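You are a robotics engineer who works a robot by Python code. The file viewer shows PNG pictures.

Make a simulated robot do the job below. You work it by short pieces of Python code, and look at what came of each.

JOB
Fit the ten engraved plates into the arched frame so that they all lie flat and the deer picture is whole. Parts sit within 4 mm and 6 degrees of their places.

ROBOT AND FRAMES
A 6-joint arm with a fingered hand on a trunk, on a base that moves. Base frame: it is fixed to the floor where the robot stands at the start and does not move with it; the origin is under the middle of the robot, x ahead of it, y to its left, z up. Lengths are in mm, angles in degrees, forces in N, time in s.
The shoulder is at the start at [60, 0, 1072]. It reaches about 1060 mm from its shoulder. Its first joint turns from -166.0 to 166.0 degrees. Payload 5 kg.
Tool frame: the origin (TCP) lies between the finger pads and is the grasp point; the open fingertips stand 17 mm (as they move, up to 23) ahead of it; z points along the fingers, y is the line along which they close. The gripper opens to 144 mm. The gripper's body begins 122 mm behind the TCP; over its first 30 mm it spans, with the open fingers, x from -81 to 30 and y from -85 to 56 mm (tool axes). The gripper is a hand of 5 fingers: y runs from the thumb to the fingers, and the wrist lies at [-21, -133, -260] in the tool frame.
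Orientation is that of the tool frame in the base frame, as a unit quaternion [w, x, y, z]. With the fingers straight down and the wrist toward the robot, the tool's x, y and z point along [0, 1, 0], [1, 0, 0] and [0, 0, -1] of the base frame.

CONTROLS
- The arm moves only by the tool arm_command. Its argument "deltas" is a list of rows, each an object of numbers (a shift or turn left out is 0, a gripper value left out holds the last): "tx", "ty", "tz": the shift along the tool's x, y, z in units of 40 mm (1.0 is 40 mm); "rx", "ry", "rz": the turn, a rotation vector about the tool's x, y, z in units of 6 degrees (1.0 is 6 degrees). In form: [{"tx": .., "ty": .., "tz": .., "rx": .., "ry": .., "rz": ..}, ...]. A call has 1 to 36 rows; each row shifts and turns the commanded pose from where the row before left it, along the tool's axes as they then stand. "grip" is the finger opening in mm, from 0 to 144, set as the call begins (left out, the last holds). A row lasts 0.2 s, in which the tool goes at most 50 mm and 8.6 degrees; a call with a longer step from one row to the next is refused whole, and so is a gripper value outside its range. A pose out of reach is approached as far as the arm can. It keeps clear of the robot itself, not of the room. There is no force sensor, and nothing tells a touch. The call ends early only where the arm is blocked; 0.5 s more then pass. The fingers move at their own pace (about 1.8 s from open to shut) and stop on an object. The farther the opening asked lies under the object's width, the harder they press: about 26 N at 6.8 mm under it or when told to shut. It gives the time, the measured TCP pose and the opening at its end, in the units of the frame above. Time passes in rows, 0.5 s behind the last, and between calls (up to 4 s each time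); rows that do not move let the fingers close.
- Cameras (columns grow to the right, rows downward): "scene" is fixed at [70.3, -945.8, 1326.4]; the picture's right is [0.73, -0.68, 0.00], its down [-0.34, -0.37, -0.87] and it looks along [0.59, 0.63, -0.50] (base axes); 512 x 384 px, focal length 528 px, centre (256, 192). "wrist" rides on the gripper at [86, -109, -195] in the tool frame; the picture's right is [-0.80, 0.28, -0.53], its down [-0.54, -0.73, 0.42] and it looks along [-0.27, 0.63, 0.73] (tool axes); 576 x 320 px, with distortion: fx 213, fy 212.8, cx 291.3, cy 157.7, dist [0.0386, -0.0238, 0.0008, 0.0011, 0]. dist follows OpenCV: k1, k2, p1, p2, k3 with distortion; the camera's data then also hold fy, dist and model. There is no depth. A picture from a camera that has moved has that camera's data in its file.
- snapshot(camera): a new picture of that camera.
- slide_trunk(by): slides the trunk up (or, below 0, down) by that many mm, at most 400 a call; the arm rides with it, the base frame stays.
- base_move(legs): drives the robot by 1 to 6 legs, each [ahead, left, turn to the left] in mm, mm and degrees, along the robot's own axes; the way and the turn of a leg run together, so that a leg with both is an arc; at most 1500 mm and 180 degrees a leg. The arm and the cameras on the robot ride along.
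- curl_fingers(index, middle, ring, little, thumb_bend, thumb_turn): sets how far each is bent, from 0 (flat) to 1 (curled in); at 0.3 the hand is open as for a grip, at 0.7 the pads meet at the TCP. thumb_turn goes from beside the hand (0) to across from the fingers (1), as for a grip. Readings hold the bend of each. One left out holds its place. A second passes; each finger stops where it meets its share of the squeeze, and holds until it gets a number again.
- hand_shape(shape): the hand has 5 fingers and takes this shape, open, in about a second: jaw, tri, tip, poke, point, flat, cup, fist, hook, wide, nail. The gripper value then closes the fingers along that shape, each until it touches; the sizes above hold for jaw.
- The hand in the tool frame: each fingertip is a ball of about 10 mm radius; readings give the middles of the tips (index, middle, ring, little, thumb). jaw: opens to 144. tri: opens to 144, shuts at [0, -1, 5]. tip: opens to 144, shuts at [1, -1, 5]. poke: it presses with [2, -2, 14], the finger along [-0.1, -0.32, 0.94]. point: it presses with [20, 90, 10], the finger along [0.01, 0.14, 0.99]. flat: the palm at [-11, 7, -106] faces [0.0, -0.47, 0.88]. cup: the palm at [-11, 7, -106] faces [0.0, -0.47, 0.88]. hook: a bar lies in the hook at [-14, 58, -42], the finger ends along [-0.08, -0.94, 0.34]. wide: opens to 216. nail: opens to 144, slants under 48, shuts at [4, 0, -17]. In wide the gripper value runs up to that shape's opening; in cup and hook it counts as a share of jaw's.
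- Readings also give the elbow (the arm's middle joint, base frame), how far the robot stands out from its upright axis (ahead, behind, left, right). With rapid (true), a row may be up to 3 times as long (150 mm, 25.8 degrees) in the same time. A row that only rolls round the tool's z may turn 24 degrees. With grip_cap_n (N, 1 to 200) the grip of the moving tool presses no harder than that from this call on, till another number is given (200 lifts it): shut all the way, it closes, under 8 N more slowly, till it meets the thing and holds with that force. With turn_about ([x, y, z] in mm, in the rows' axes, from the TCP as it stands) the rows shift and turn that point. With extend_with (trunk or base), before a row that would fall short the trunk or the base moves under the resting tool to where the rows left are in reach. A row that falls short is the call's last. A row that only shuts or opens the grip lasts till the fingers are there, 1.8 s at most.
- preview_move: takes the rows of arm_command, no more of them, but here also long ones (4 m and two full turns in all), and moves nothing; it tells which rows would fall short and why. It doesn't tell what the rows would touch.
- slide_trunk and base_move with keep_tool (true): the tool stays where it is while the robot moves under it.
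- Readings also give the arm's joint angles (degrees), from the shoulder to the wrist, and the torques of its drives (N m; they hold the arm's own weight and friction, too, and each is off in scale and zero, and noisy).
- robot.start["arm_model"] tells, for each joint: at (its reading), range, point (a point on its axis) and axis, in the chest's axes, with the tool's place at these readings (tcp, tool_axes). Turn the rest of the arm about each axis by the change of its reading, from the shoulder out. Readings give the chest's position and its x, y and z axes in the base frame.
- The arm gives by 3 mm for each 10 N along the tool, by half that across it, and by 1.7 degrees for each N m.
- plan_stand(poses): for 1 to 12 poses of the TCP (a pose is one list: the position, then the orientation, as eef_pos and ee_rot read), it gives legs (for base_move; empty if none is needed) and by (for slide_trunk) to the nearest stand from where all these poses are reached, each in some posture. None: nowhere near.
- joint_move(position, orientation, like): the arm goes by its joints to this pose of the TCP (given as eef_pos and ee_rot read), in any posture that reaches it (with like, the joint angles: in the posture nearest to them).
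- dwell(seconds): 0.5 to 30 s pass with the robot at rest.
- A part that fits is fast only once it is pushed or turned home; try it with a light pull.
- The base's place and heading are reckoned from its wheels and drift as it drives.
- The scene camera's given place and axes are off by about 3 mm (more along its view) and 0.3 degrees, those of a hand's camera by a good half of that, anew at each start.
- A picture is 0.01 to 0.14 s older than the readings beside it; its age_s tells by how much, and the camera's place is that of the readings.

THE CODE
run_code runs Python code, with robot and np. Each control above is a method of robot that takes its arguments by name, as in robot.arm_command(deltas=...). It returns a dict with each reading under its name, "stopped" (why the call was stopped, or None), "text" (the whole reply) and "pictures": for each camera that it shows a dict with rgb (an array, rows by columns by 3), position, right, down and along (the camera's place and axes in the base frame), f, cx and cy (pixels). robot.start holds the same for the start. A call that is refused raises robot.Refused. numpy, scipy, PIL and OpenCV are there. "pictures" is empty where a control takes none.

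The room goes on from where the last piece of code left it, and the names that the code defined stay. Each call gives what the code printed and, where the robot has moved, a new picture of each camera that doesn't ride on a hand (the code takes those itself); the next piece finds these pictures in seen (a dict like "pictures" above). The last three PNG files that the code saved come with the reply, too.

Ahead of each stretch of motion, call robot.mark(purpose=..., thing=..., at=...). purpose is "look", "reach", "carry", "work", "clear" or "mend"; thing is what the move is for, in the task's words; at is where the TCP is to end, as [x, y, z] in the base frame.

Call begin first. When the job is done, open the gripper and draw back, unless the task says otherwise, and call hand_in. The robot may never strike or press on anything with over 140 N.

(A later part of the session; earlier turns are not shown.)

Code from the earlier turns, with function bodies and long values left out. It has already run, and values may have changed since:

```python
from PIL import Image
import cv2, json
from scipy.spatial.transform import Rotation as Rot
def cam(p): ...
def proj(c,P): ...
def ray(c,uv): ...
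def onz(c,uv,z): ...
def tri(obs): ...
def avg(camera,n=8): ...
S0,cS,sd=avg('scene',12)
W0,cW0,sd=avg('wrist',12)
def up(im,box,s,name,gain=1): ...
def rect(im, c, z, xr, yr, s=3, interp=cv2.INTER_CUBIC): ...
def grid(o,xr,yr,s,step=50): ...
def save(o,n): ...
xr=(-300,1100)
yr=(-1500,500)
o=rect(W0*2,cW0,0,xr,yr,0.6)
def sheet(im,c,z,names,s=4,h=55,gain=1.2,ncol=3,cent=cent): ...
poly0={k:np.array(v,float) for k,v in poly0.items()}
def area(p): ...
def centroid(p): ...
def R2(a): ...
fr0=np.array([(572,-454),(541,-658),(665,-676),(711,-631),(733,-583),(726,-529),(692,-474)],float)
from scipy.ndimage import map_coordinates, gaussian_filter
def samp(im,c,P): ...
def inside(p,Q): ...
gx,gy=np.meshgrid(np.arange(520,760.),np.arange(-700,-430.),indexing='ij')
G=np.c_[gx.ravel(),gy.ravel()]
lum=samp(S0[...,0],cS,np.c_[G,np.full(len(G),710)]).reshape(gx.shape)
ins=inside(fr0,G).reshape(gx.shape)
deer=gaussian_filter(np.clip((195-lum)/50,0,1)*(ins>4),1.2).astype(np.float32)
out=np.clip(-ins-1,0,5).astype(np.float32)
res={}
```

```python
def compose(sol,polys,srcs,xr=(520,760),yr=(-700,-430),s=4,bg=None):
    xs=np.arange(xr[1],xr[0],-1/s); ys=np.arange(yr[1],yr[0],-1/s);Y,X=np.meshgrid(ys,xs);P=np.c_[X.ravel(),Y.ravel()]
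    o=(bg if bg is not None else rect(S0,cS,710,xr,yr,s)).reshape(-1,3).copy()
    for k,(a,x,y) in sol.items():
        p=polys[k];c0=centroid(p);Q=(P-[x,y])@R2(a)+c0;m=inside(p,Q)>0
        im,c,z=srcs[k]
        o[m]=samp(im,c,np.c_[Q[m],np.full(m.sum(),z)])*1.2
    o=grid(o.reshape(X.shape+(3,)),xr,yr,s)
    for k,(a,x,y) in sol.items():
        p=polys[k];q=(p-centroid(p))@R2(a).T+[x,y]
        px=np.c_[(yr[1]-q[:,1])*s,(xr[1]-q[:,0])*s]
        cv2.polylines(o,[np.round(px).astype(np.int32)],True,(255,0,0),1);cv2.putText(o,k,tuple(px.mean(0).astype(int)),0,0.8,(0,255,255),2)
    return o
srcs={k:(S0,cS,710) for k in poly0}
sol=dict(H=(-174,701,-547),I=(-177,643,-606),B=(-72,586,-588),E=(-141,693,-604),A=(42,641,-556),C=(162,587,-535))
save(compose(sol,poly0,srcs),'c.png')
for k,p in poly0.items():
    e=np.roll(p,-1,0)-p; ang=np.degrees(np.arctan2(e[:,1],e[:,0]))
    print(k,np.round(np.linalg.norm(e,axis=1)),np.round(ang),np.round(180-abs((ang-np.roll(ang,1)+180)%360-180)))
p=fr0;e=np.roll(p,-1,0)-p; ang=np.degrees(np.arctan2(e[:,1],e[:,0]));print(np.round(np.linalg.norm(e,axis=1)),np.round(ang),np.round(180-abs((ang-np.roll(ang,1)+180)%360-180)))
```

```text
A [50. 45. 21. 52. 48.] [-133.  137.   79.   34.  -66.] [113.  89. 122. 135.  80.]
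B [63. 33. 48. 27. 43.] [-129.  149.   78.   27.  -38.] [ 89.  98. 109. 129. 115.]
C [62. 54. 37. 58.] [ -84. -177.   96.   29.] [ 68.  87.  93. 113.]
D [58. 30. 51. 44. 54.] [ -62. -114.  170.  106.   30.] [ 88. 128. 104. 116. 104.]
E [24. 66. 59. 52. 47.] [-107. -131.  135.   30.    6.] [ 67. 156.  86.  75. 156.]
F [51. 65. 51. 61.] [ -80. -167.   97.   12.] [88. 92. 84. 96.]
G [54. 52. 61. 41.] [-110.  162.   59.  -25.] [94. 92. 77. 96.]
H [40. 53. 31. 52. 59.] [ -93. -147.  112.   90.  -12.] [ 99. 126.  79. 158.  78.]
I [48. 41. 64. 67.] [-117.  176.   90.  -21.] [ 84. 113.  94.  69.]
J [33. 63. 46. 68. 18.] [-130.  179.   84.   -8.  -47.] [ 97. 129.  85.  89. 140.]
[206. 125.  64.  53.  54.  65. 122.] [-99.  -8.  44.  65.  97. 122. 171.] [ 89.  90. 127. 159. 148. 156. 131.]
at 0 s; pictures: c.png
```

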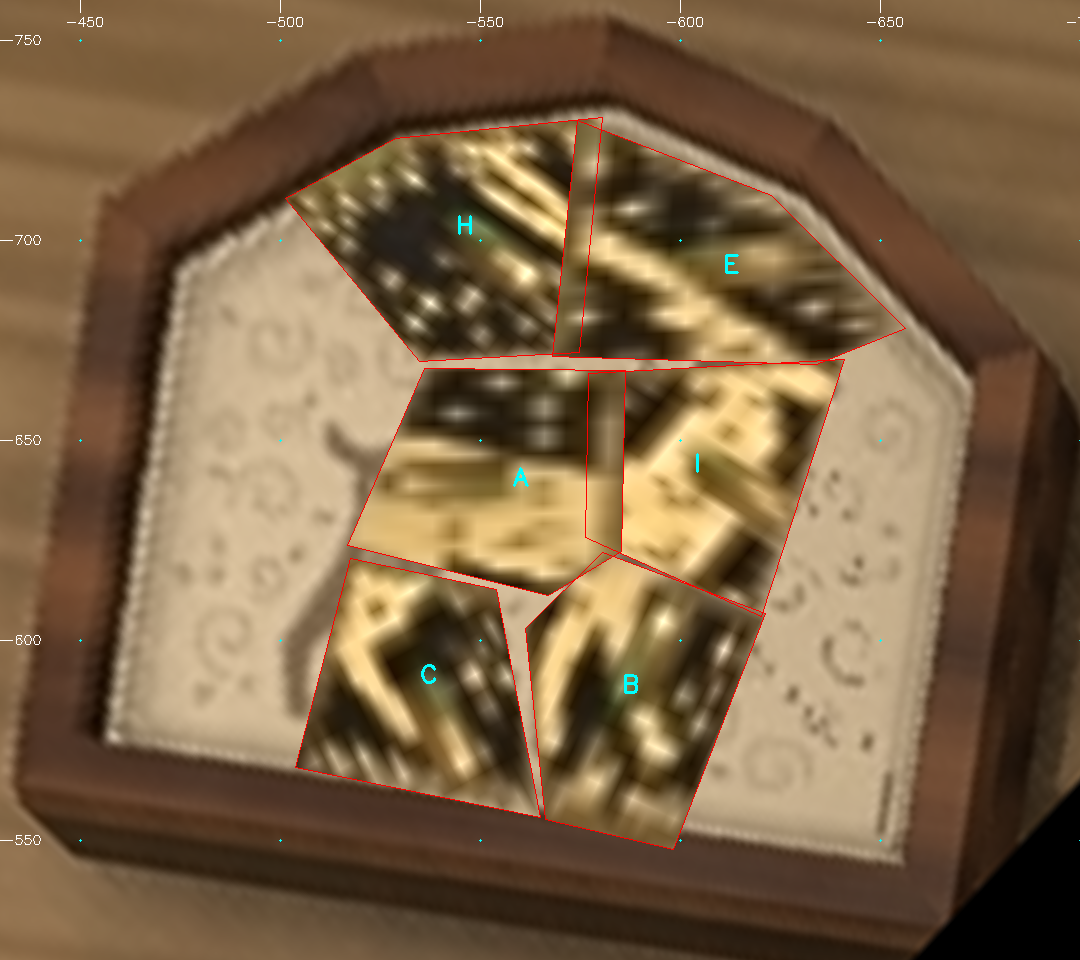

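```python
sol.update(F=(161,598,-484),G=(-80,573,-630),J=(-7,633,-648),D=(53,660,-497))
AM=robot.start['arm_model']
at=np.array(AM['at']);pts=np.array(AM['point']);axs=np.array(AM['axis']);rng=np.array(AM['range'])
tcp0=np.array(AM['tcp']);Rt0=np.array(AM['tool_axes']).T
act=[0,1,3,4,5,6]
def rodr(a,t):
    a=a/np.linalg.norm(a);K=np.array([[0,-a[2],a[1]],[a[2],0,-a[0]],[-a[1],a[0],0]]);return np.eye(3)+np.sin(t)*K+(1-np.cos(t))*K@K
def fk(q):
    R=np.eye(3);t=np.zeros(3);P=[];A=[]
    for i in act:
        P.append(R@pts[i]+t);A.append(R@axs[i])
        Ri=rodr(axs[i],np.radians(q[i]-at[i]));t=R@(pts[i]-Ri@pts[i])+t;R=R@Ri
    return R@tcp0+t,R@Rt0,np.array(P),np.array(A)
def Ryaw(psi):
    c,s=np.cos(np.radians(psi)),np.sin(np.radians(psi))
    return np.array([[-s,c,0],[c,s,0],[0,0,-1.]]).T
def ik(p,R,q0,it=40):
    q=np.array(q0,float)
    for _ in range(it):
        pp,RR,P,A=fk(q);e=np.r_[p-pp,200*Rot.from_matrix(R@RR.T).as_rotvec()]
        if np.linalg.norm(e)<0.05:return q,True
        J=np.vstack([np.cross(A,pp-P).T,200*A.T]);d=J.T@np.linalg.solve(J@J.T+4*np.eye(6),e)
        d=np.degrees(d);d*=min(1,20/np.abs(d).max());q[act]+=d
    return q,False
q=at.copy();chest=np.array([0,0,1070.7])
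# follow to a point over the tray
for t in np.linspace(0,1,10):
    q,ok=ik(np.array([252,-424,954])*(1-t)+np.array([660,-260,730])*t-chest,Ryaw(0),q)
print(q,ok);qref=q
def sweep(P,chest,show=False):
    P=np.array(P,float)-chest;r=np.degrees(np.arctan2(P[1],P[0]-60));q0,ok=ik(P,Ryaw(r),qref)
    out=[]
    for sg in(-1,1):
        q=q0.copy();last=0
        for d in range(0,200,10):
            q,ok=ik(P,Ryaw(r+sg*d),q)
            if show and d%20==0:print(round(r+sg*d),np.round(q),ok)
            if not ok or (q[act]<rng[act,0]).any() or (q[act]>rng[act,1]).any() or q[3]<15:break
            last=d
        out.append(round(r+sg*last))
    return out
sweep((660,-260,725),chest,True)
for ch in [(0,0,1070),(0,0,950),(70,-200,1070),(70,-200,950),(55,-300,1070),(55,-300,950)]:
    ch=np.array(ch,float);print(ch)
    for k in sol: print('  ',k,sol[k][0],sweep((*centroid(poly0[k]),725),ch),sweep((*sol[k][1:],730),ch))
```

```text
[  31.16165888   43.74139376    0.          100.35240843   75.27695583
   21.31901864 -111.29194956] True
-23 [  26.   42.    0.  105.  158.    5. -163.] True
-23 [  26.   42.    0.  105.  158.    5. -163.] True
-3 [  30.   44.    0.  101.   82.   18. -113.] True
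17 [  34.   48.    0.   94.   58.   35. -116.] True
37 [  35.   53.    0.   83.   40.   53. -125.] True
57 [  35.   60.    0.   70.   24.   71. -137.] True
77 [  34.   67.    0.   55.    9.   90. -152.] True
97 [  32.   77.    0.   36.   -8.  112. -170.] True
[   0.    0. 1070.]
   H -174 [-23, 97] [-90, 0]
   I -177 [-6, -6] [-106, -6]
   B -72 [-101, 59] [-128, 12]
   E -141 [2, 122] [-84, -24]
   A 42 [-83, 57] [-114, 6]
   C 162 [-97, 43] [-135, 35]
   F 161 [-97, 103] [-152, 48]
   G -80 [-16, 94] [-121, -1]
   J -7 [-18, -18] [-89, -29]
   D 53 [-104, 46] [-120, 20]
[  0.   0. 950.]
   H -174 [-163, 87] [-100, 0]
   I -177 [-196, 114] [-106, -6]
   B -72 [-101, 59] [-128, 12]
   E -141 [-138, 112] [-84, -24]
   A 42 [-83, 67] [-114, 6]
   C 162 [-97, 53] [-145, 35]
   F 161 [-137, 103] [-152, 48]
   G -80 [-146, 94] [-121, -1]
   J -7 [-208, 102] [-89, -19]
   D 53 [-114, 46] [-120, 30]
[  70. -200. 1070.]
   H -174 [-7, -7] [-31, 89]
   I -177 [15, 15] [-38, 82]
   B -72 [-85, 115] [-40, -40]
   E -141 [20, 20] [-126, 64]
   A 42 [-87, 103] [-35, -35]
   C 162 [-2, 108] [-36, -36]
   F 161 [11, 11] [-31, -31]
   G -80 [1, 1] [-44, -44]
   J -7 [2, 2] [-42, 68]
   D 53 [-10, 110] [-29, -29]
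[  70. -200.  950.]
   H -174 [-97, 113] [-171, 79]
   I -177 [-75, 135] [-188, 72]
   B -72 [-125, 115] [-230, 80]
   E -141 [-170, 140] [-156, 64]
   A 42 [-97, 103] [-225, 85]
   C 162 [-132, 108] [-226, 84]
   F 161 [-179, 131] [-221, 89]
   G -80 [-189, 121] [-234, 76]
   J -7 [2, 122] [-172, 68]
   D 53 [-160, 110] [-219, 91]
[  55. -300. 1070.]
   H -174 [4, 4] [-23, 97]
   I -177 [24, 24] [-30, -30]
   B -72 [-97, 103] [-31, -31]
   E -141 [28, 138] [-28, 92]
   A 42 [-70, 90] [-26, -26]
   C 162 [-84, 106] [-26, -26]
   F 161 [19, 139] [-21, -21]
   G -80 [11, 11] [-36, -36]
   J -7 [13, 13] [-34, -34]
   D 53 [-1, 119] [-20, -20]
[  55. -300.  950.]
   H -174 [-186, 124] [-183, 97]
   I -177 [-166, 144] [-220, 90]
   B -72 [-97, 103] [-221, 89]
   E -141 [-102, 138] [-178, 82]
   A 42 [-70, 90] [-216, 94]
   C 162 [-114, 106] [-116, 94]
   F 161 [-121, 129] [-111, 99]
   G -80 [-179, 131] [-226, 84]
   J -7 [-77, 133] [-224, 86]
   D 53 [-151, 119] [-210, 100]
at 0 s; pictures: none, as the robot has not moved
```

```python
def ikb(P,psi,chest):
    # branch with joint 6 > 0
    P=np.array(P,float)-chest;R=Ryaw(psi);Wc=P+R@np.array([-21,-133,-260.]);r=np.degrees(np.arctan2(Wc[1],Wc[0]-60))
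    d=(psi-r+180)%360-180
    q,ok=ik(P,R,[-r,50,0,100,np.sign(d)*25,30+abs(d)*0.6,-d*1.6],60)
    if q[5]<0: q[5]*=-1;q[4]+=180;q[6]+=180
    q[4]=(q[4]+180)%360-180;q[6]=(q[6]+180)%360-180
    return q,ok
for ch in [(60,-250,900),(60,-250,820)]:
    ch=np.array(ch,float)
    for P in [(660,-260,725),(805,-227,725),(701,-547,730)]:
        print(ch,P)
        for psi in range(-150,150,25):
            q,ok=ikb(P,psi,ch);print('  ',psi,np.round(q),ok)
```

```text
[  60. -250.  900.] (660, -260, 725)
   -150 [ -7.  42.   0.  75. -55. 120. 118.] True
   -125 [-10.  36.   0.  86. -58. 106. 110.] True
   -100 [-13.  28.   0.  98. -61.  88. 103.] True
   -75 [-13.  20.   0. 110. -64.  68.  97.] True
   -50 [-10.  13.   0. 120. -66.  47.  88.] True
   -25 [ -4.   8.   0. 126. -61.  24.  71.] True
   0 [  5.   8.   0. 127.  15.  10. -24.] True
   25 [ 11.  12.   0. 121.  48.  30. -90.] True
   50 [  15.   19.    0.  112.   37.   52. -115.] True
   75 [  15.   27.    0.  100.   23.   73. -135.] True
   100 [  13.   34.    0.   88.    7.   92. -155.] True
   125 [  10.   41.    0.   77.  -10.  110. -176.] True
[  60. -250.  900.] (805, -227, 725)
   -150 [ -8.  76.   0.  13. -72. 153.  97.] False
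   -125 [-11.  70.   0.  26. -83. 144.  76.] True
   -100 [-13.  53.   0.  57. -67. 106.  86.] True
   -75 [-13.  42.   0.  76. -63.  80.  83.] True
   -50 [-11.  33.   0.  89. -60.  55.  75.] True
   -25 [ -6.  28.   0.  97. -50.  32.  56.] True
   0 [-0. 27.  0. 99. -5. 19. -5.] True
   25 [  5.  31.   0.  94.  31.  33. -70.] True
   50 [   9.   38.    0.   82.   29.   56. -100.] True
   75 [   9.   48.    0.   66.   17.   81. -123.] True
   100 [   8.   61.    0.   42.   -1.  110. -148.] True
   125 [   6.   70.    0.   26.  -18.  133. -174.] False
[  60. -250.  900.] (701, -547, 730)
   -150 [ 17.  55.   0.  51. -70. 124.  91.] True
   -125 [ 15.  44.   0.  71. -65.  98.  90.] True
   -100 [ 16.  35.   0.  86. -63.  74.  85.] True
   -75 [ 18.  27.   0.  98. -61.  50.  76.] True
   -50 [ 24.  23.   0. 105. -48.  27.  54.] True
   -25 [ 30.  23.   0. 105.   7.  18. -20.] True
   0 [ 36.  27.   0.  99.  35.  35. -79.] True
   25 [  39.   34.    0.   88.   30.   58. -106.] True
   50 [  39.   43.    0.   72.   17.   82. -129.] True
   75 [  37.   54.    0.   53.   -1.  108. -152.] True
   100 [ 34.  69.   0.  27. -28. 142. 174.] True
   125 [ 31.  68.   0.  28. -31. 138. 159.] False
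[  60. -250.  820.] (660, -260, 725)
   -150 [ -7.  38.   0.  71. -64. 134. 107.] True
   -125 [-10.  31.   0.  82. -64. 117. 100.] True
   -100 [-13.  22.   0.  94. -64.  98.  94.] True
   -75 [-13.  14.   0. 106. -63.  77.  86.] True
   -50 [-10.   6.   0. 116. -60.  55.  74.] True
   -25 [ -4.   1.   0. 122. -45.  34.  48.] True
   0 [  5.   0.   0. 122.   2.  24. -17.] True
   25 [ 11.   5.   0. 117.  30.  39. -76.] True
   50 [  15.   12.    0.  108.   28.   60. -107.] True
   75 [  15.   21.    0.   96.   17.   82. -131.] True
   100 [  13.   29.    0.   84.    2.  102. -154.] True
   125 [  10.   37.    0.   72.  -16.  121. -179.] True
[  60. -250.  820.] (805, -227, 725)
   -150 [  -8.   74.    0.    6. -138.  202.   29.] False
   -125 [ -11.   67.    0.   20. -148.  209.    9.] False
   -100 [-13.  49.   0.  51. -73. 117.  76.] True
   -75 [-13.  37.   0.  71. -65.  88.  74.] True
   -50 [-11.  28.   0.  85. -58.  63.  65.] True
   -25 [ -6.  23.   0.  93. -43.  41.  42.] True
   0 [-0. 22.  0. 95. -8. 31. -8.] True
   25 [  5.  25.   0.  90.  20.  42. -62.] True
   50 [  9.  33.   0.  78.  22.  64. -95.] True
   75 [  10.   44.    0.   61.   12.   90. -121.] True
   100 [   8.   60.    0.   33.   -7.  122. -149.] True
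   125 [   6.   65.    0.   25.  -19.  138. -172.] False
[  60. -250.  820.] (701, -547, 730)
   -150 [ 17.  53.   0.  44. -80. 138.  78.] True
   -125 [ 15.  40.   0.  66. -69. 107.  81.] True
   -100 [ 16.  30.   0.  82. -63.  82.  76.] True
   -75 [ 18.  22.   0.  94. -57.  58.  64.] True
   -50 [ 24.  17.   0. 101. -40.  37.  39.] True
   -25 [ 30.  17.   0. 101.  -0.  29. -18.] True
   0 [ 36.  21.   0.  95.  24.  44. -70.] True
   25 [  39.   29.    0.   84.   22.   66. -101.] True
   50 [  39.   39.    0.   68.   11.   91. -126.] True
   75 [  37.   51.    0.   47.   -6.  119. -153.] True
   100 [ 34.  75.   0.   4. -65. 184. 142.] False
   125 [ 31.  77.   0.   0. -53. 172. 142.] False
at 0 s; pictures: none, as the robot has not moved
```

```python
robot.mark(purpose='reach',thing='engraved plates',at=[312,-675,954])
r=robot.base_move(legs=[[60,-250,0]]);print(r['text'])
r=robot.slide_trunk(by=-240,keep_tool=True);print(r['text'])
W1,cW1,sd=avg('wrist',12);up(W1,(0,0,576,320),2,'w.png',1.5)
```

```text
time: 1.9
eef_pos: [310.0, -675.4, 954.5]
ee_rot: [0.0, 0.708, 0.706, 0.001]
width: 143.8
shape: jaw
bend: [0.3, 0.3, 0.3, 0.3, 0.3, 0.97]
fingertips: [[8.7, 80.9, 4.9], [-16.4, 81.8, 5.9], [-39.0, 82.5, 0.3], [-61.6, 79.9, -25.8], [0.1, -84.1, 3.3]]
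joint angles: [82.4, 8.2, 0.0, 116.5, 25.3, 69.0, -126.4]
joint torques: [0.33, -20.11, 0.86, -12.55, 2.1, 1.22, 0.08]
elbow: [132.0, -339.0, 1415.6]
trunk travel left (down, up): [-481.0, 109.0]
robot x, y, heading: [59.6, -251.9, -0.1]
stands out: [360.0, 319.0, 319.0, 512.0]
chest position: [59.6, -251.5, 1071.3]
chest axes: [[1.0, -0.0019, 0.0003], [0.0019, 1.0, 0.0001], [-0.0003, -0.0001, 1.0]]
time: 6.0
eef_pos: [310.9, -676.6, 955.2]
ee_rot: [0.001, 0.708, 0.706, 0.0]
width: 143.8
shape: jaw
bend: [0.3, 0.3, 0.3, 0.3, 0.3, 0.97]
fingertips: [[8.7, 80.9, 4.9], [-16.4, 81.8, 5.9], [-39.0, 82.5, 0.3], [-61.6, 79.9, -25.8], [0.1, -84.1, 3.3]]
joint angles: [82.5, -0.2, 0.0, 91.7, 5.3, 101.6, -116.4]
joint torques: [-0.92, -18.64, 1.27, -13.84, 2.32, 0.94, 0.05]
elbow: [126.2, -291.3, 1187.7]
trunk travel left (down, up): [-241.0, 349.0]
robot x, y, heading: [59.7, -252.1, -0.1]
stands out: [360.0, 319.0, 319.0, 513.0]
chest position: [59.4, -252.0, 832.7]
chest axes: [[1.0, -0.002, 0.0001], [0.002, 1.0, 0.0007], [-0.0001, -0.0007, 1.0]]
at 6 s; pictures: scene, w.png
```

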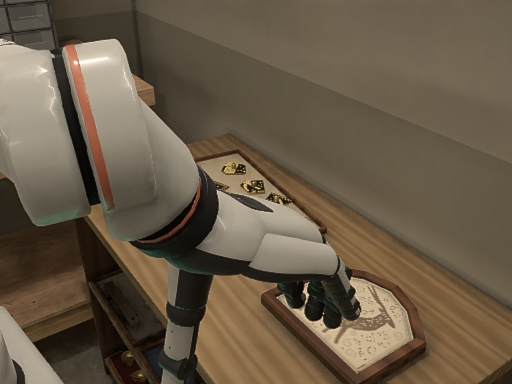

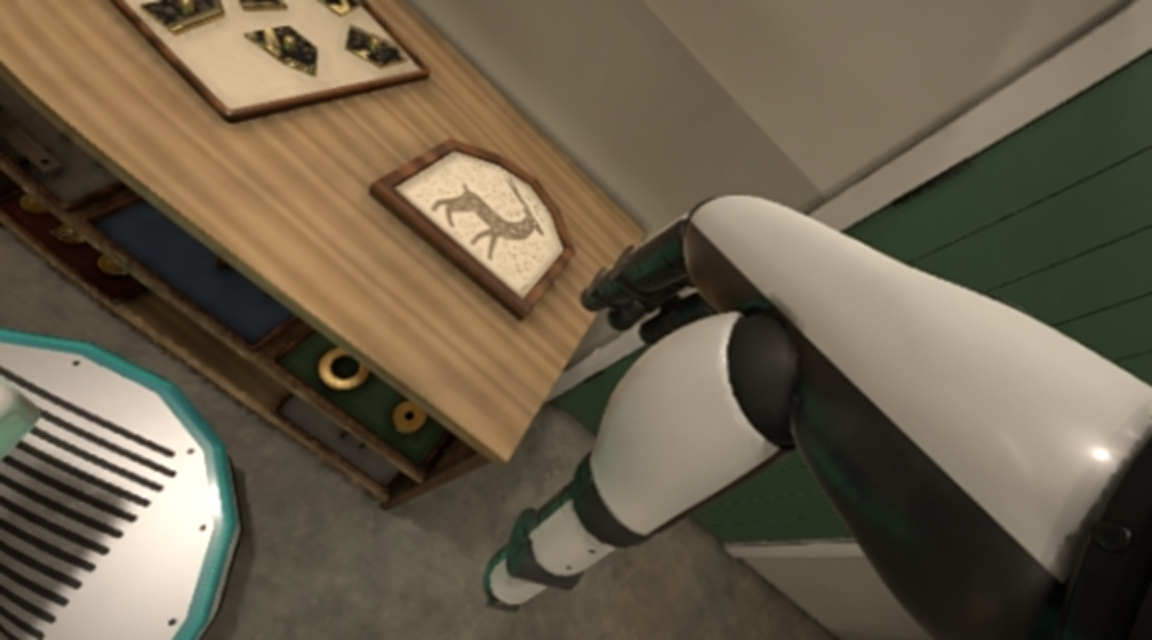

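```python
from scipy.interpolate import PchipInterpolator
def poseof(r):
    w,x,y,z=r['ee_rot'];return np.array(r['eef_pos'],float),Rot.from_quat([x,y,z,w]).as_matrix()
def yawof(R): return np.degrees(np.arctan2(R[1,1],R[0,1]))
last=r
def plan(way,start=None,v=45,w=8,ease=True,nmin=1):
    p0,R0=start if start is not None else poseof(last)
    W=np.array([np.r_[p0,yawof(R0)]]+[list(a) for a in way],float)
    seg=np.maximum(np.linalg.norm(np.diff(W[:,:3],axis=0),axis=1)/v,np.abs(np.diff(W[:,3]))/w)+1e-6
    T=np.r_[0,np.cumsum(seg)];f=PchipInterpolator(T,W) if len(W)>2 else (lambda t:W[0]+np.outer(t/T[-1],W[1]-W[0]))
    tt=np.linspace(0,T[-1],400);D=f(tt)
    s=np.r_[0,np.cumsum(np.maximum(np.linalg.norm(np.diff(D[:,:3],axis=0),axis=1)/v,np.abs(np.diff(D[:,3]))/w)+1e-9)]
    n=max(nmin,int(np.ceil(s[-1]+(1 if ease and s[-1]>1 else 0))))
    wt=np.ones(n)
    if ease and n>2: wt[0]=wt[-1]=0.5
    u=np.cumsum(wt)/wt.sum()*s[-1];Q=f(np.interp(u,s,tt))
    E0=Rot.from_matrix(Ryaw(W[0,3]).T@R0).as_rotvec()
    rows=[];p,R=p0,R0
    for i,qq in enumerate(Q):
        Rn=Ryaw(qq[3])@Rot.from_rotvec(E0*(1-(i+1)/n)).as_matrix()
        t=R.T@(qq[:3]-p)/40;rv=np.degrees(Rot.from_matrix(R.T@Rn).as_rotvec())/6
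        rows.append(dict(zip(['tx','ty','tz','rx','ry','rz'],map(float,np.r_[t,rv]))));p,R=qq[:3],Rn
    return rows
def status(r):
    p,R=poseof(r);print('t',r['time'],'pos',p,'yaw %.2f'%yawof(R),'tilt',np.round(np.degrees(R[:2,2]),2),'w',r['width'],'stop',r['stopped'],'q',r['joint angles'],'chest',r['chest position'][2])
def go(way,grip=None,cap=None,start=None,**k):
    global last
    rows=plan(way,start=start,**k);a={}
    if grip is not None:a['grip']=grip
    if cap is not None:a['grip_cap_n']=cap
    last=robot.arm_command(deltas=rows,**a);status(last);return last
views={}
def look(name,n=12):
    im,c,sd=avg('wrist',n);p,R=poseof(last);views[name]=dict(im=im,c=c,p=p,R=R,tips=np.array(last['fingertips']));return views[name]
views['W1']=dict(im=W1,c=cW1,p=poseof(last)[0],R=poseof(last)[1])
robot.mark(purpose='reach',thing='plate G (bottom right corner)',at=[710,-186,760])
last=robot.hand_shape(shape='tip');print(last['text'])
print(robot.preview_move(deltas=plan([(650,-345,800,10)]))['text'])
```

```text
time: 6.9
eef_pos: [310.9, -676.6, 954.9]
ee_rot: [0.0, 0.708, 0.706, 0.0]
width: 140.0
shape: tip
bend: [0.32, 0.92, 0.93, 0.94, 0.31, 0.97]
fingertips: [[-0.6, 76.7, 5.3], [-13.1, -4.9, -65.1], [-35.3, -9.8, -75.2], [-52.2, -12.9, -81.7], [0.1, -84.1, 3.3]]
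joint angles: [82.5, -0.2, 0.0, 91.8, 5.4, 101.5, -116.3]
joint torques: [0.16, -19.22, 1.28, -13.78, 2.29, 0.83, -0.02]
elbow: [126.2, -291.3, 1187.7]
trunk travel left (down, up): [-241.0, 349.0]
robot x, y, heading: [59.7, -252.1, -0.1]
stands out: [342.0, 319.0, 319.0, 513.0]
chest position: [59.3, -252.0, 832.7]
chest axes: [[1.0, -0.002, 0.0002], [0.002, 1.0, 0.0007], [-0.0002, -0.0007, 1.0]]
every row is in reach
fingertips at the last pose, as now bent (base frame): [[724.0, -330.0, 795.0], [647.0, -357.0, 865.0], [646.0, -380.0, 875.0], [646.0, -397.0, 882.0], [568.0, -358.0, 797.0]]
at 7 s; pictures: scene
```

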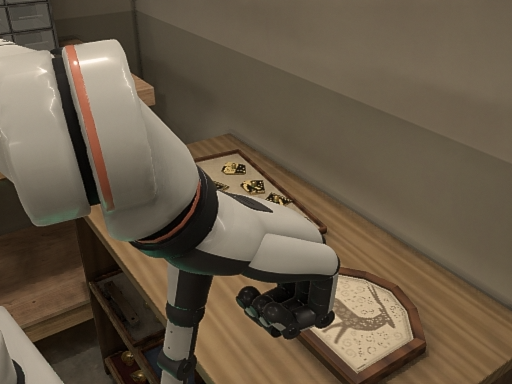

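```python
go([(650,-345,800,10)],grip=36);print(last['text'])
v=look('a1');up(v['im'],(0,0,576,320),2.5,'w.png',1.5)
```

```text
t 10.6 pos [ 649.2 -342.5  800.9] yaw 10.07 tilt [ 0.01 -0.16] w 34.6 stop None q [18.5, -1.3, 0.0, 114.6, 17.8, 42.6, -58.5] chest 833.7
time: 10.6
eef_pos: [649.2, -342.5, 800.9]
ee_rot: [0.001, 0.642, 0.766, -0.001]
width: 34.6
shape: tip
bend: [0.59, 0.93, 0.95, 0.96, 0.6, 1.0]
fingertips: [[-0.2, 28.1, 6.1], [-11.7, -4.3, -66.6], [-35.6, -10.3, -79.3], [-52.1, -11.6, -87.1], [0.2, -29.7, 3.9]]
joint angles: [18.5, -1.3, 0.0, 114.6, 17.8, 42.6, -58.5]
joint torques: [-0.13, -20.17, 0.81, -14.86, 0.96, -0.88, 0.07]
elbow: [149.9, -263.8, 1190.0]
joints allow a turn about the tool's z of: [10.0, -90.0]
trunk travel left (down, up): [-241.0, 349.0]
robot x, y, heading: [59.7, -252.0, -0.1]
stands out: [654.0, 319.0, 319.0, 319.0]
chest position: [60.4, -250.4, 833.7]
chest axes: [[1.0, -0.0019, -0.0007], [0.0019, 1.0, -0.0001], [0.0007, 0.0001, 1.0]]
at 11 s; pictures: scene, w.png
```

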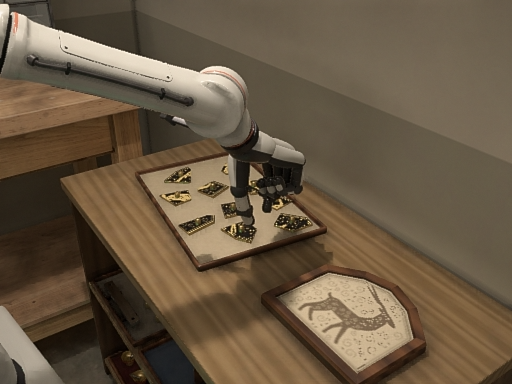

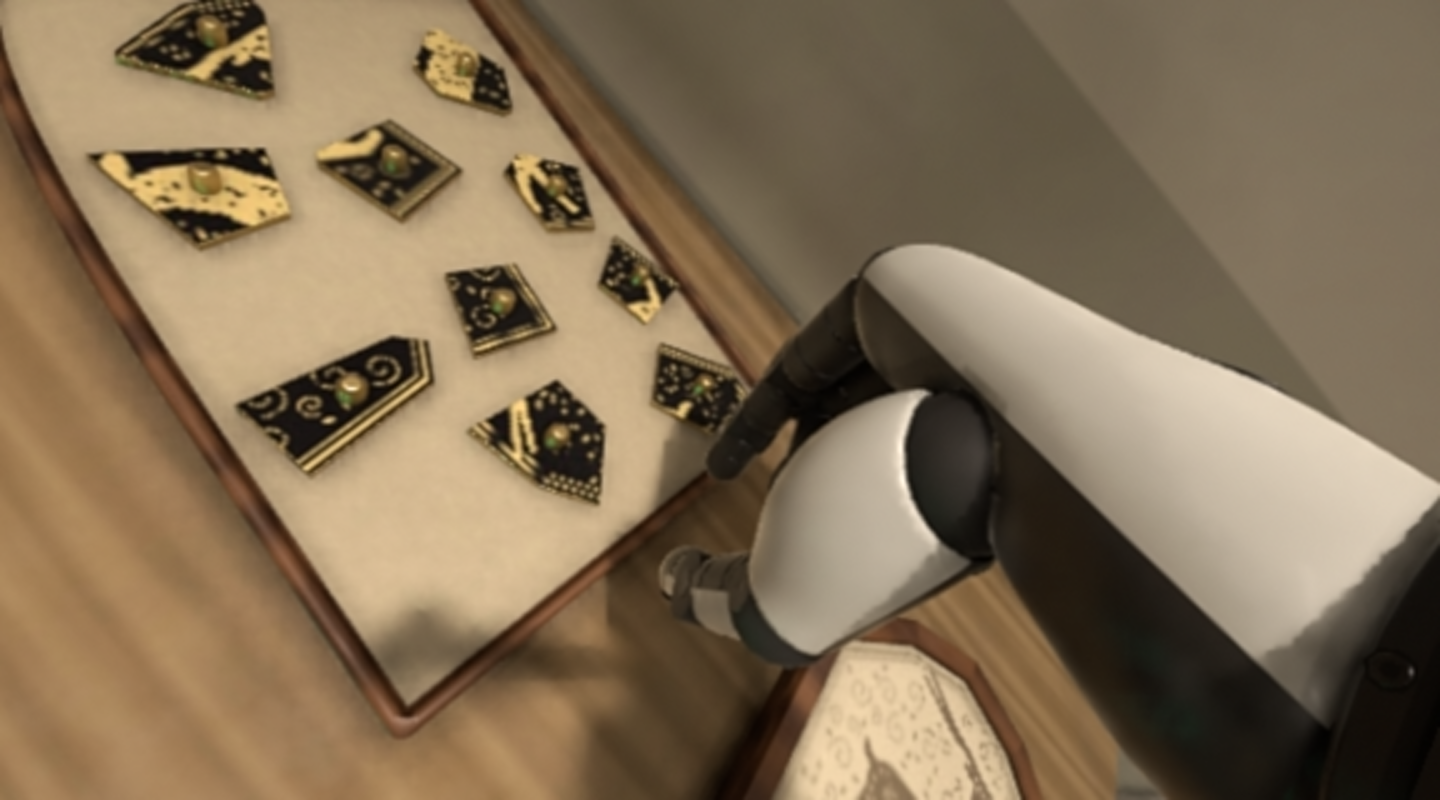

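```python
go([(708,-188,770,25)])
v=look('a2');up(v['im'],(0,0,576,320),2.5,'w.png',1.5)
xr=(540,920);yr=(-380,100)
save(grid(rect(views['a1']['im']*1.5,views['a1']['c'],710,xr,yr,2.8),xr,yr,2.8),'r1.png')
save(grid(rect(views['a2']['im']*1.5,views['a2']['c'],710,xr,yr,2.8),xr,yr,2.8),'r2.png')
```

```text
t 12.2 pos [ 708.8 -187.6  770.7] yaw 24.91 tilt [-0.1   0.06] w 34.6 stop None q [1.3, 8.6, 0.0, 107.6, 19.3, 38.6, -56.6] chest 833.7
at 12 s; pictures: scene, w.png, r1.png, r2.png
```

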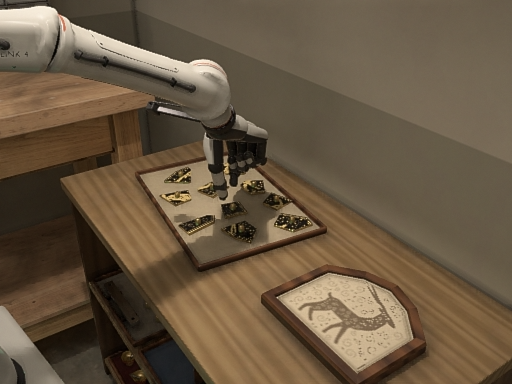

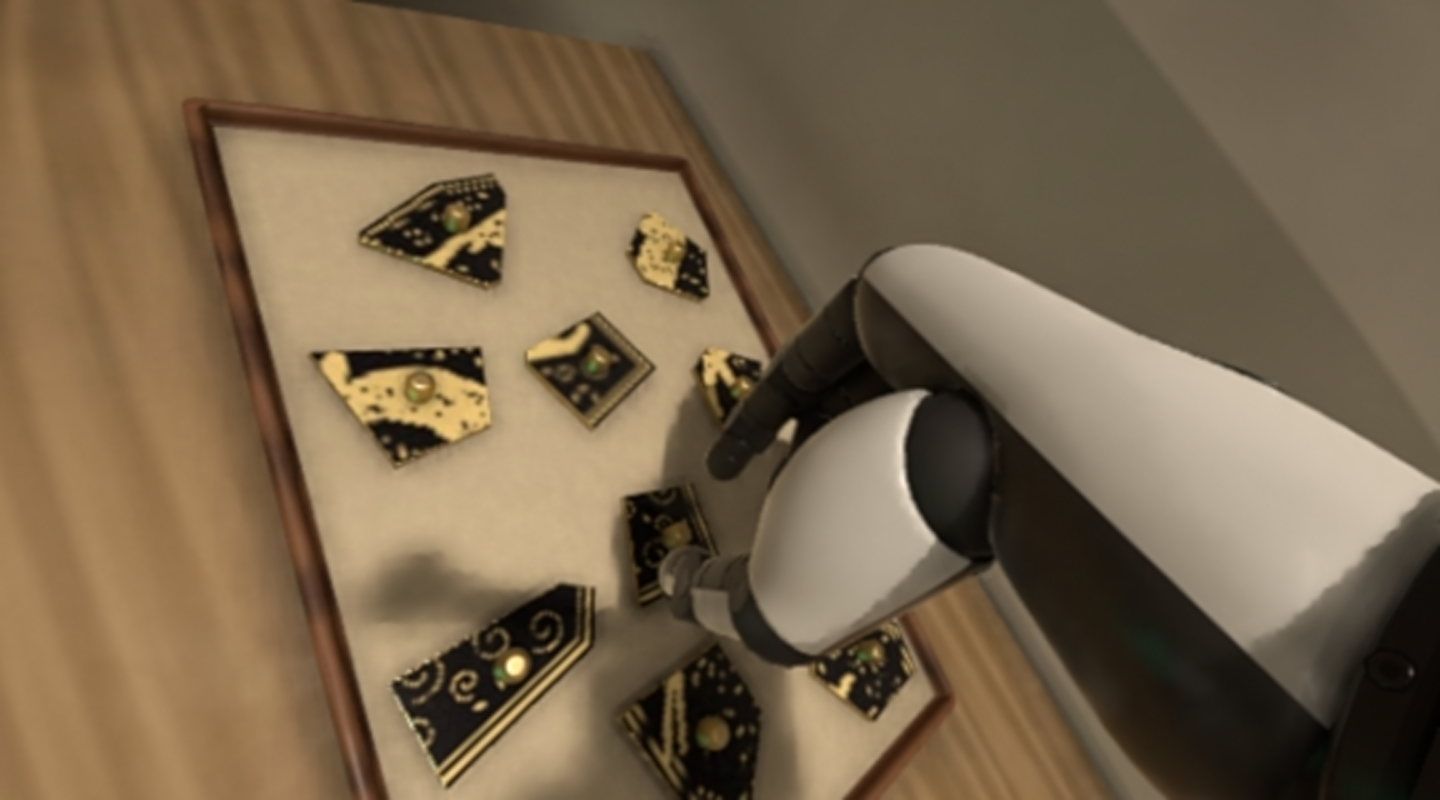

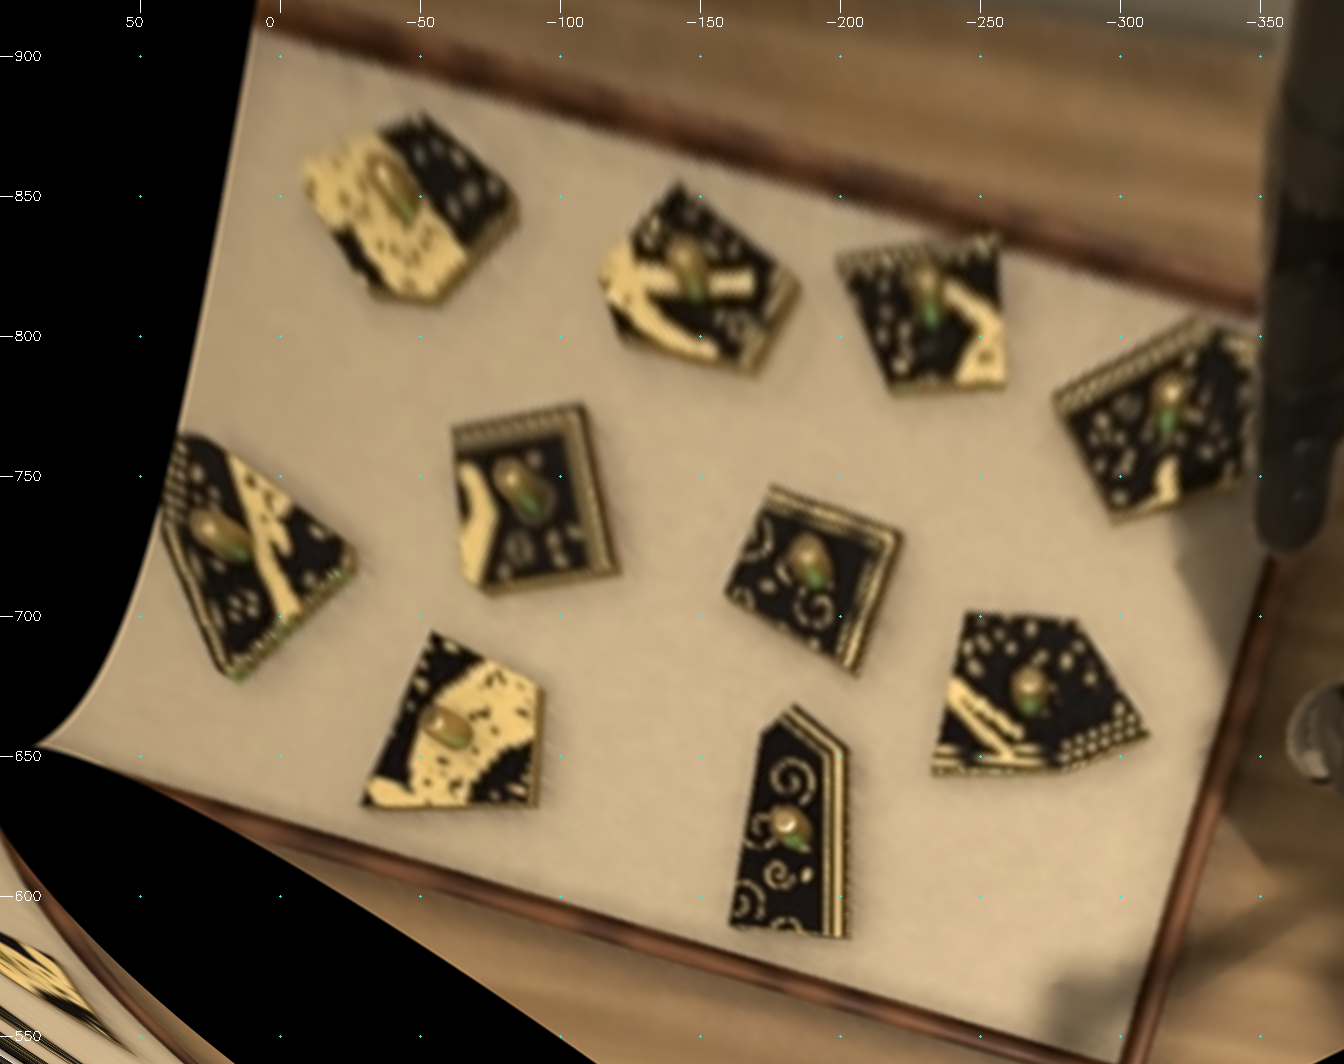

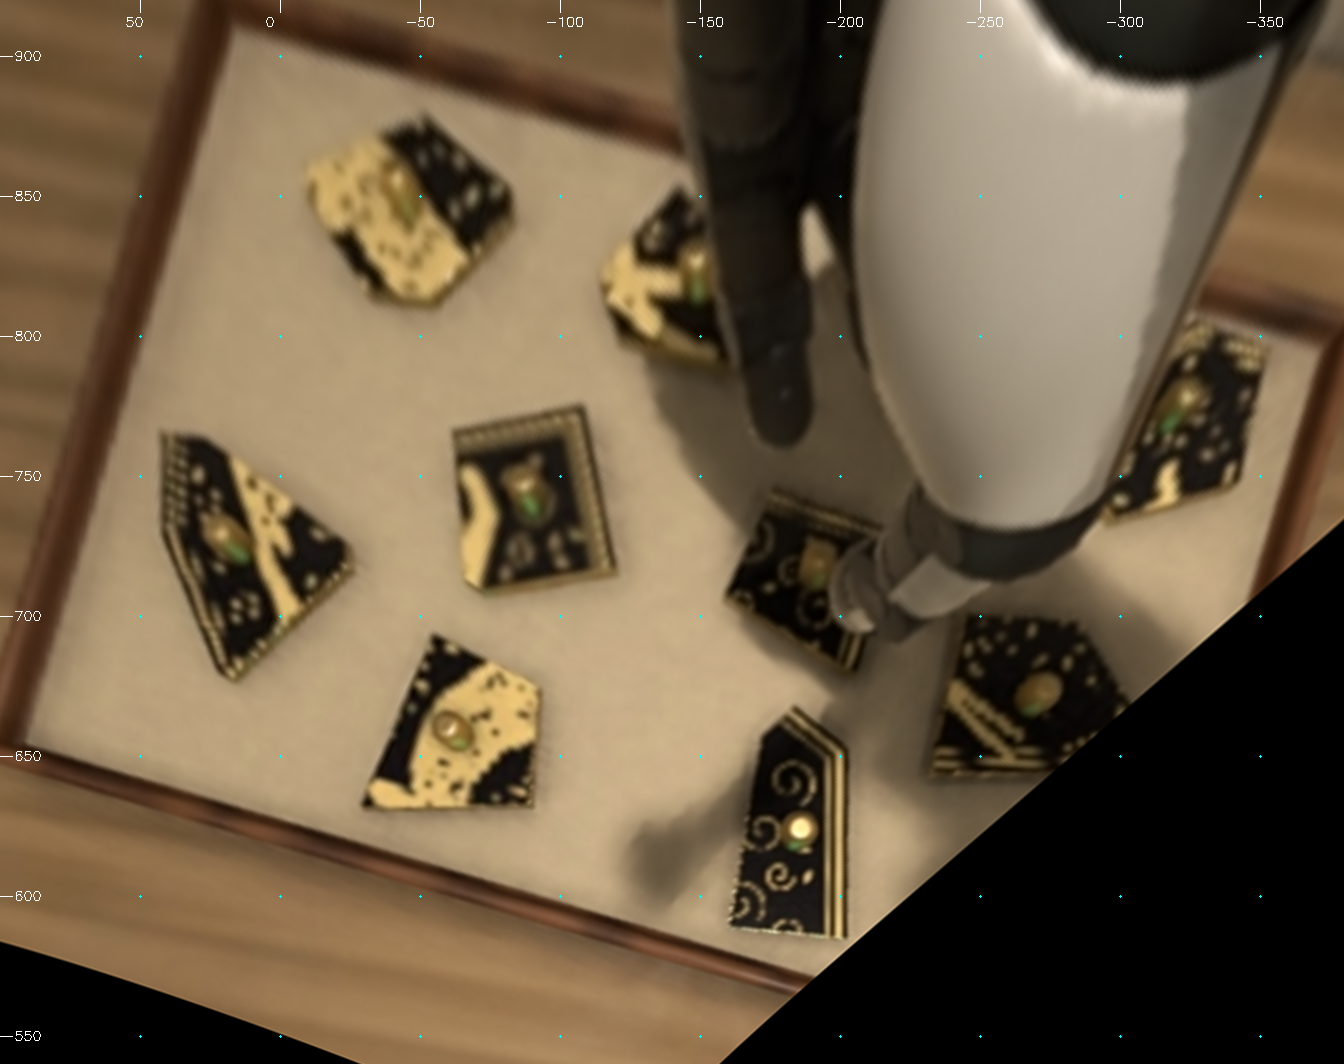

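```python
cent={k:centroid(p)+[4,-5] for k,p in poly0.items()}
def crop(im,c,P,h=20,s=8,gain=1.5):
    u=proj(c,P)[0];x0=int(round(u[0]))-h;y0=int(round(u[1]))-h
    M=np.array([[1/s,0,x0-0.5+0.5/s],[0,1/s,y0-0.5+0.5/s]])
    o=cv2.warpAffine(im.astype(np.float32)*gain,M,(2*h*s,2*h*s),flags=cv2.INTER_CUBIC|cv2.WARP_INVERSE_MAP)
    return np.ascontiguousarray(np.clip(o,0,255).astype(np.uint8)),(lambda uv:(np.asarray(uv)-[x0-0.5+0.5/s,y0-0.5+0.5/s])*s)
T=[]
for n in ['a1','a2']:
    T.append(np.hstack([crop(views[n]['im'],views[n]['c'],[*cent[k],716],h=14,s=10)[0] for k in 'EIFJH']))
T.append(np.hstack([crop(S0,cS,[*(cent[k]-[4,-5]),716],h=7,s=20,gain=1.2)[0] for k in 'EIFJH']))
save(np.vstack(T),'k.png')
save(sheet(views['a1']['im'],views['a1']['c'],710,'ABCDEF',gain=1.5,cent=cent),'a.png');save(sheet(views['a1']['im'],views['a1']['c'],710,'GHIJ',gain=1.5,cent=cent),'b.png')
```

```text
at 12 s; pictures: k.png, a.png, b.png
```

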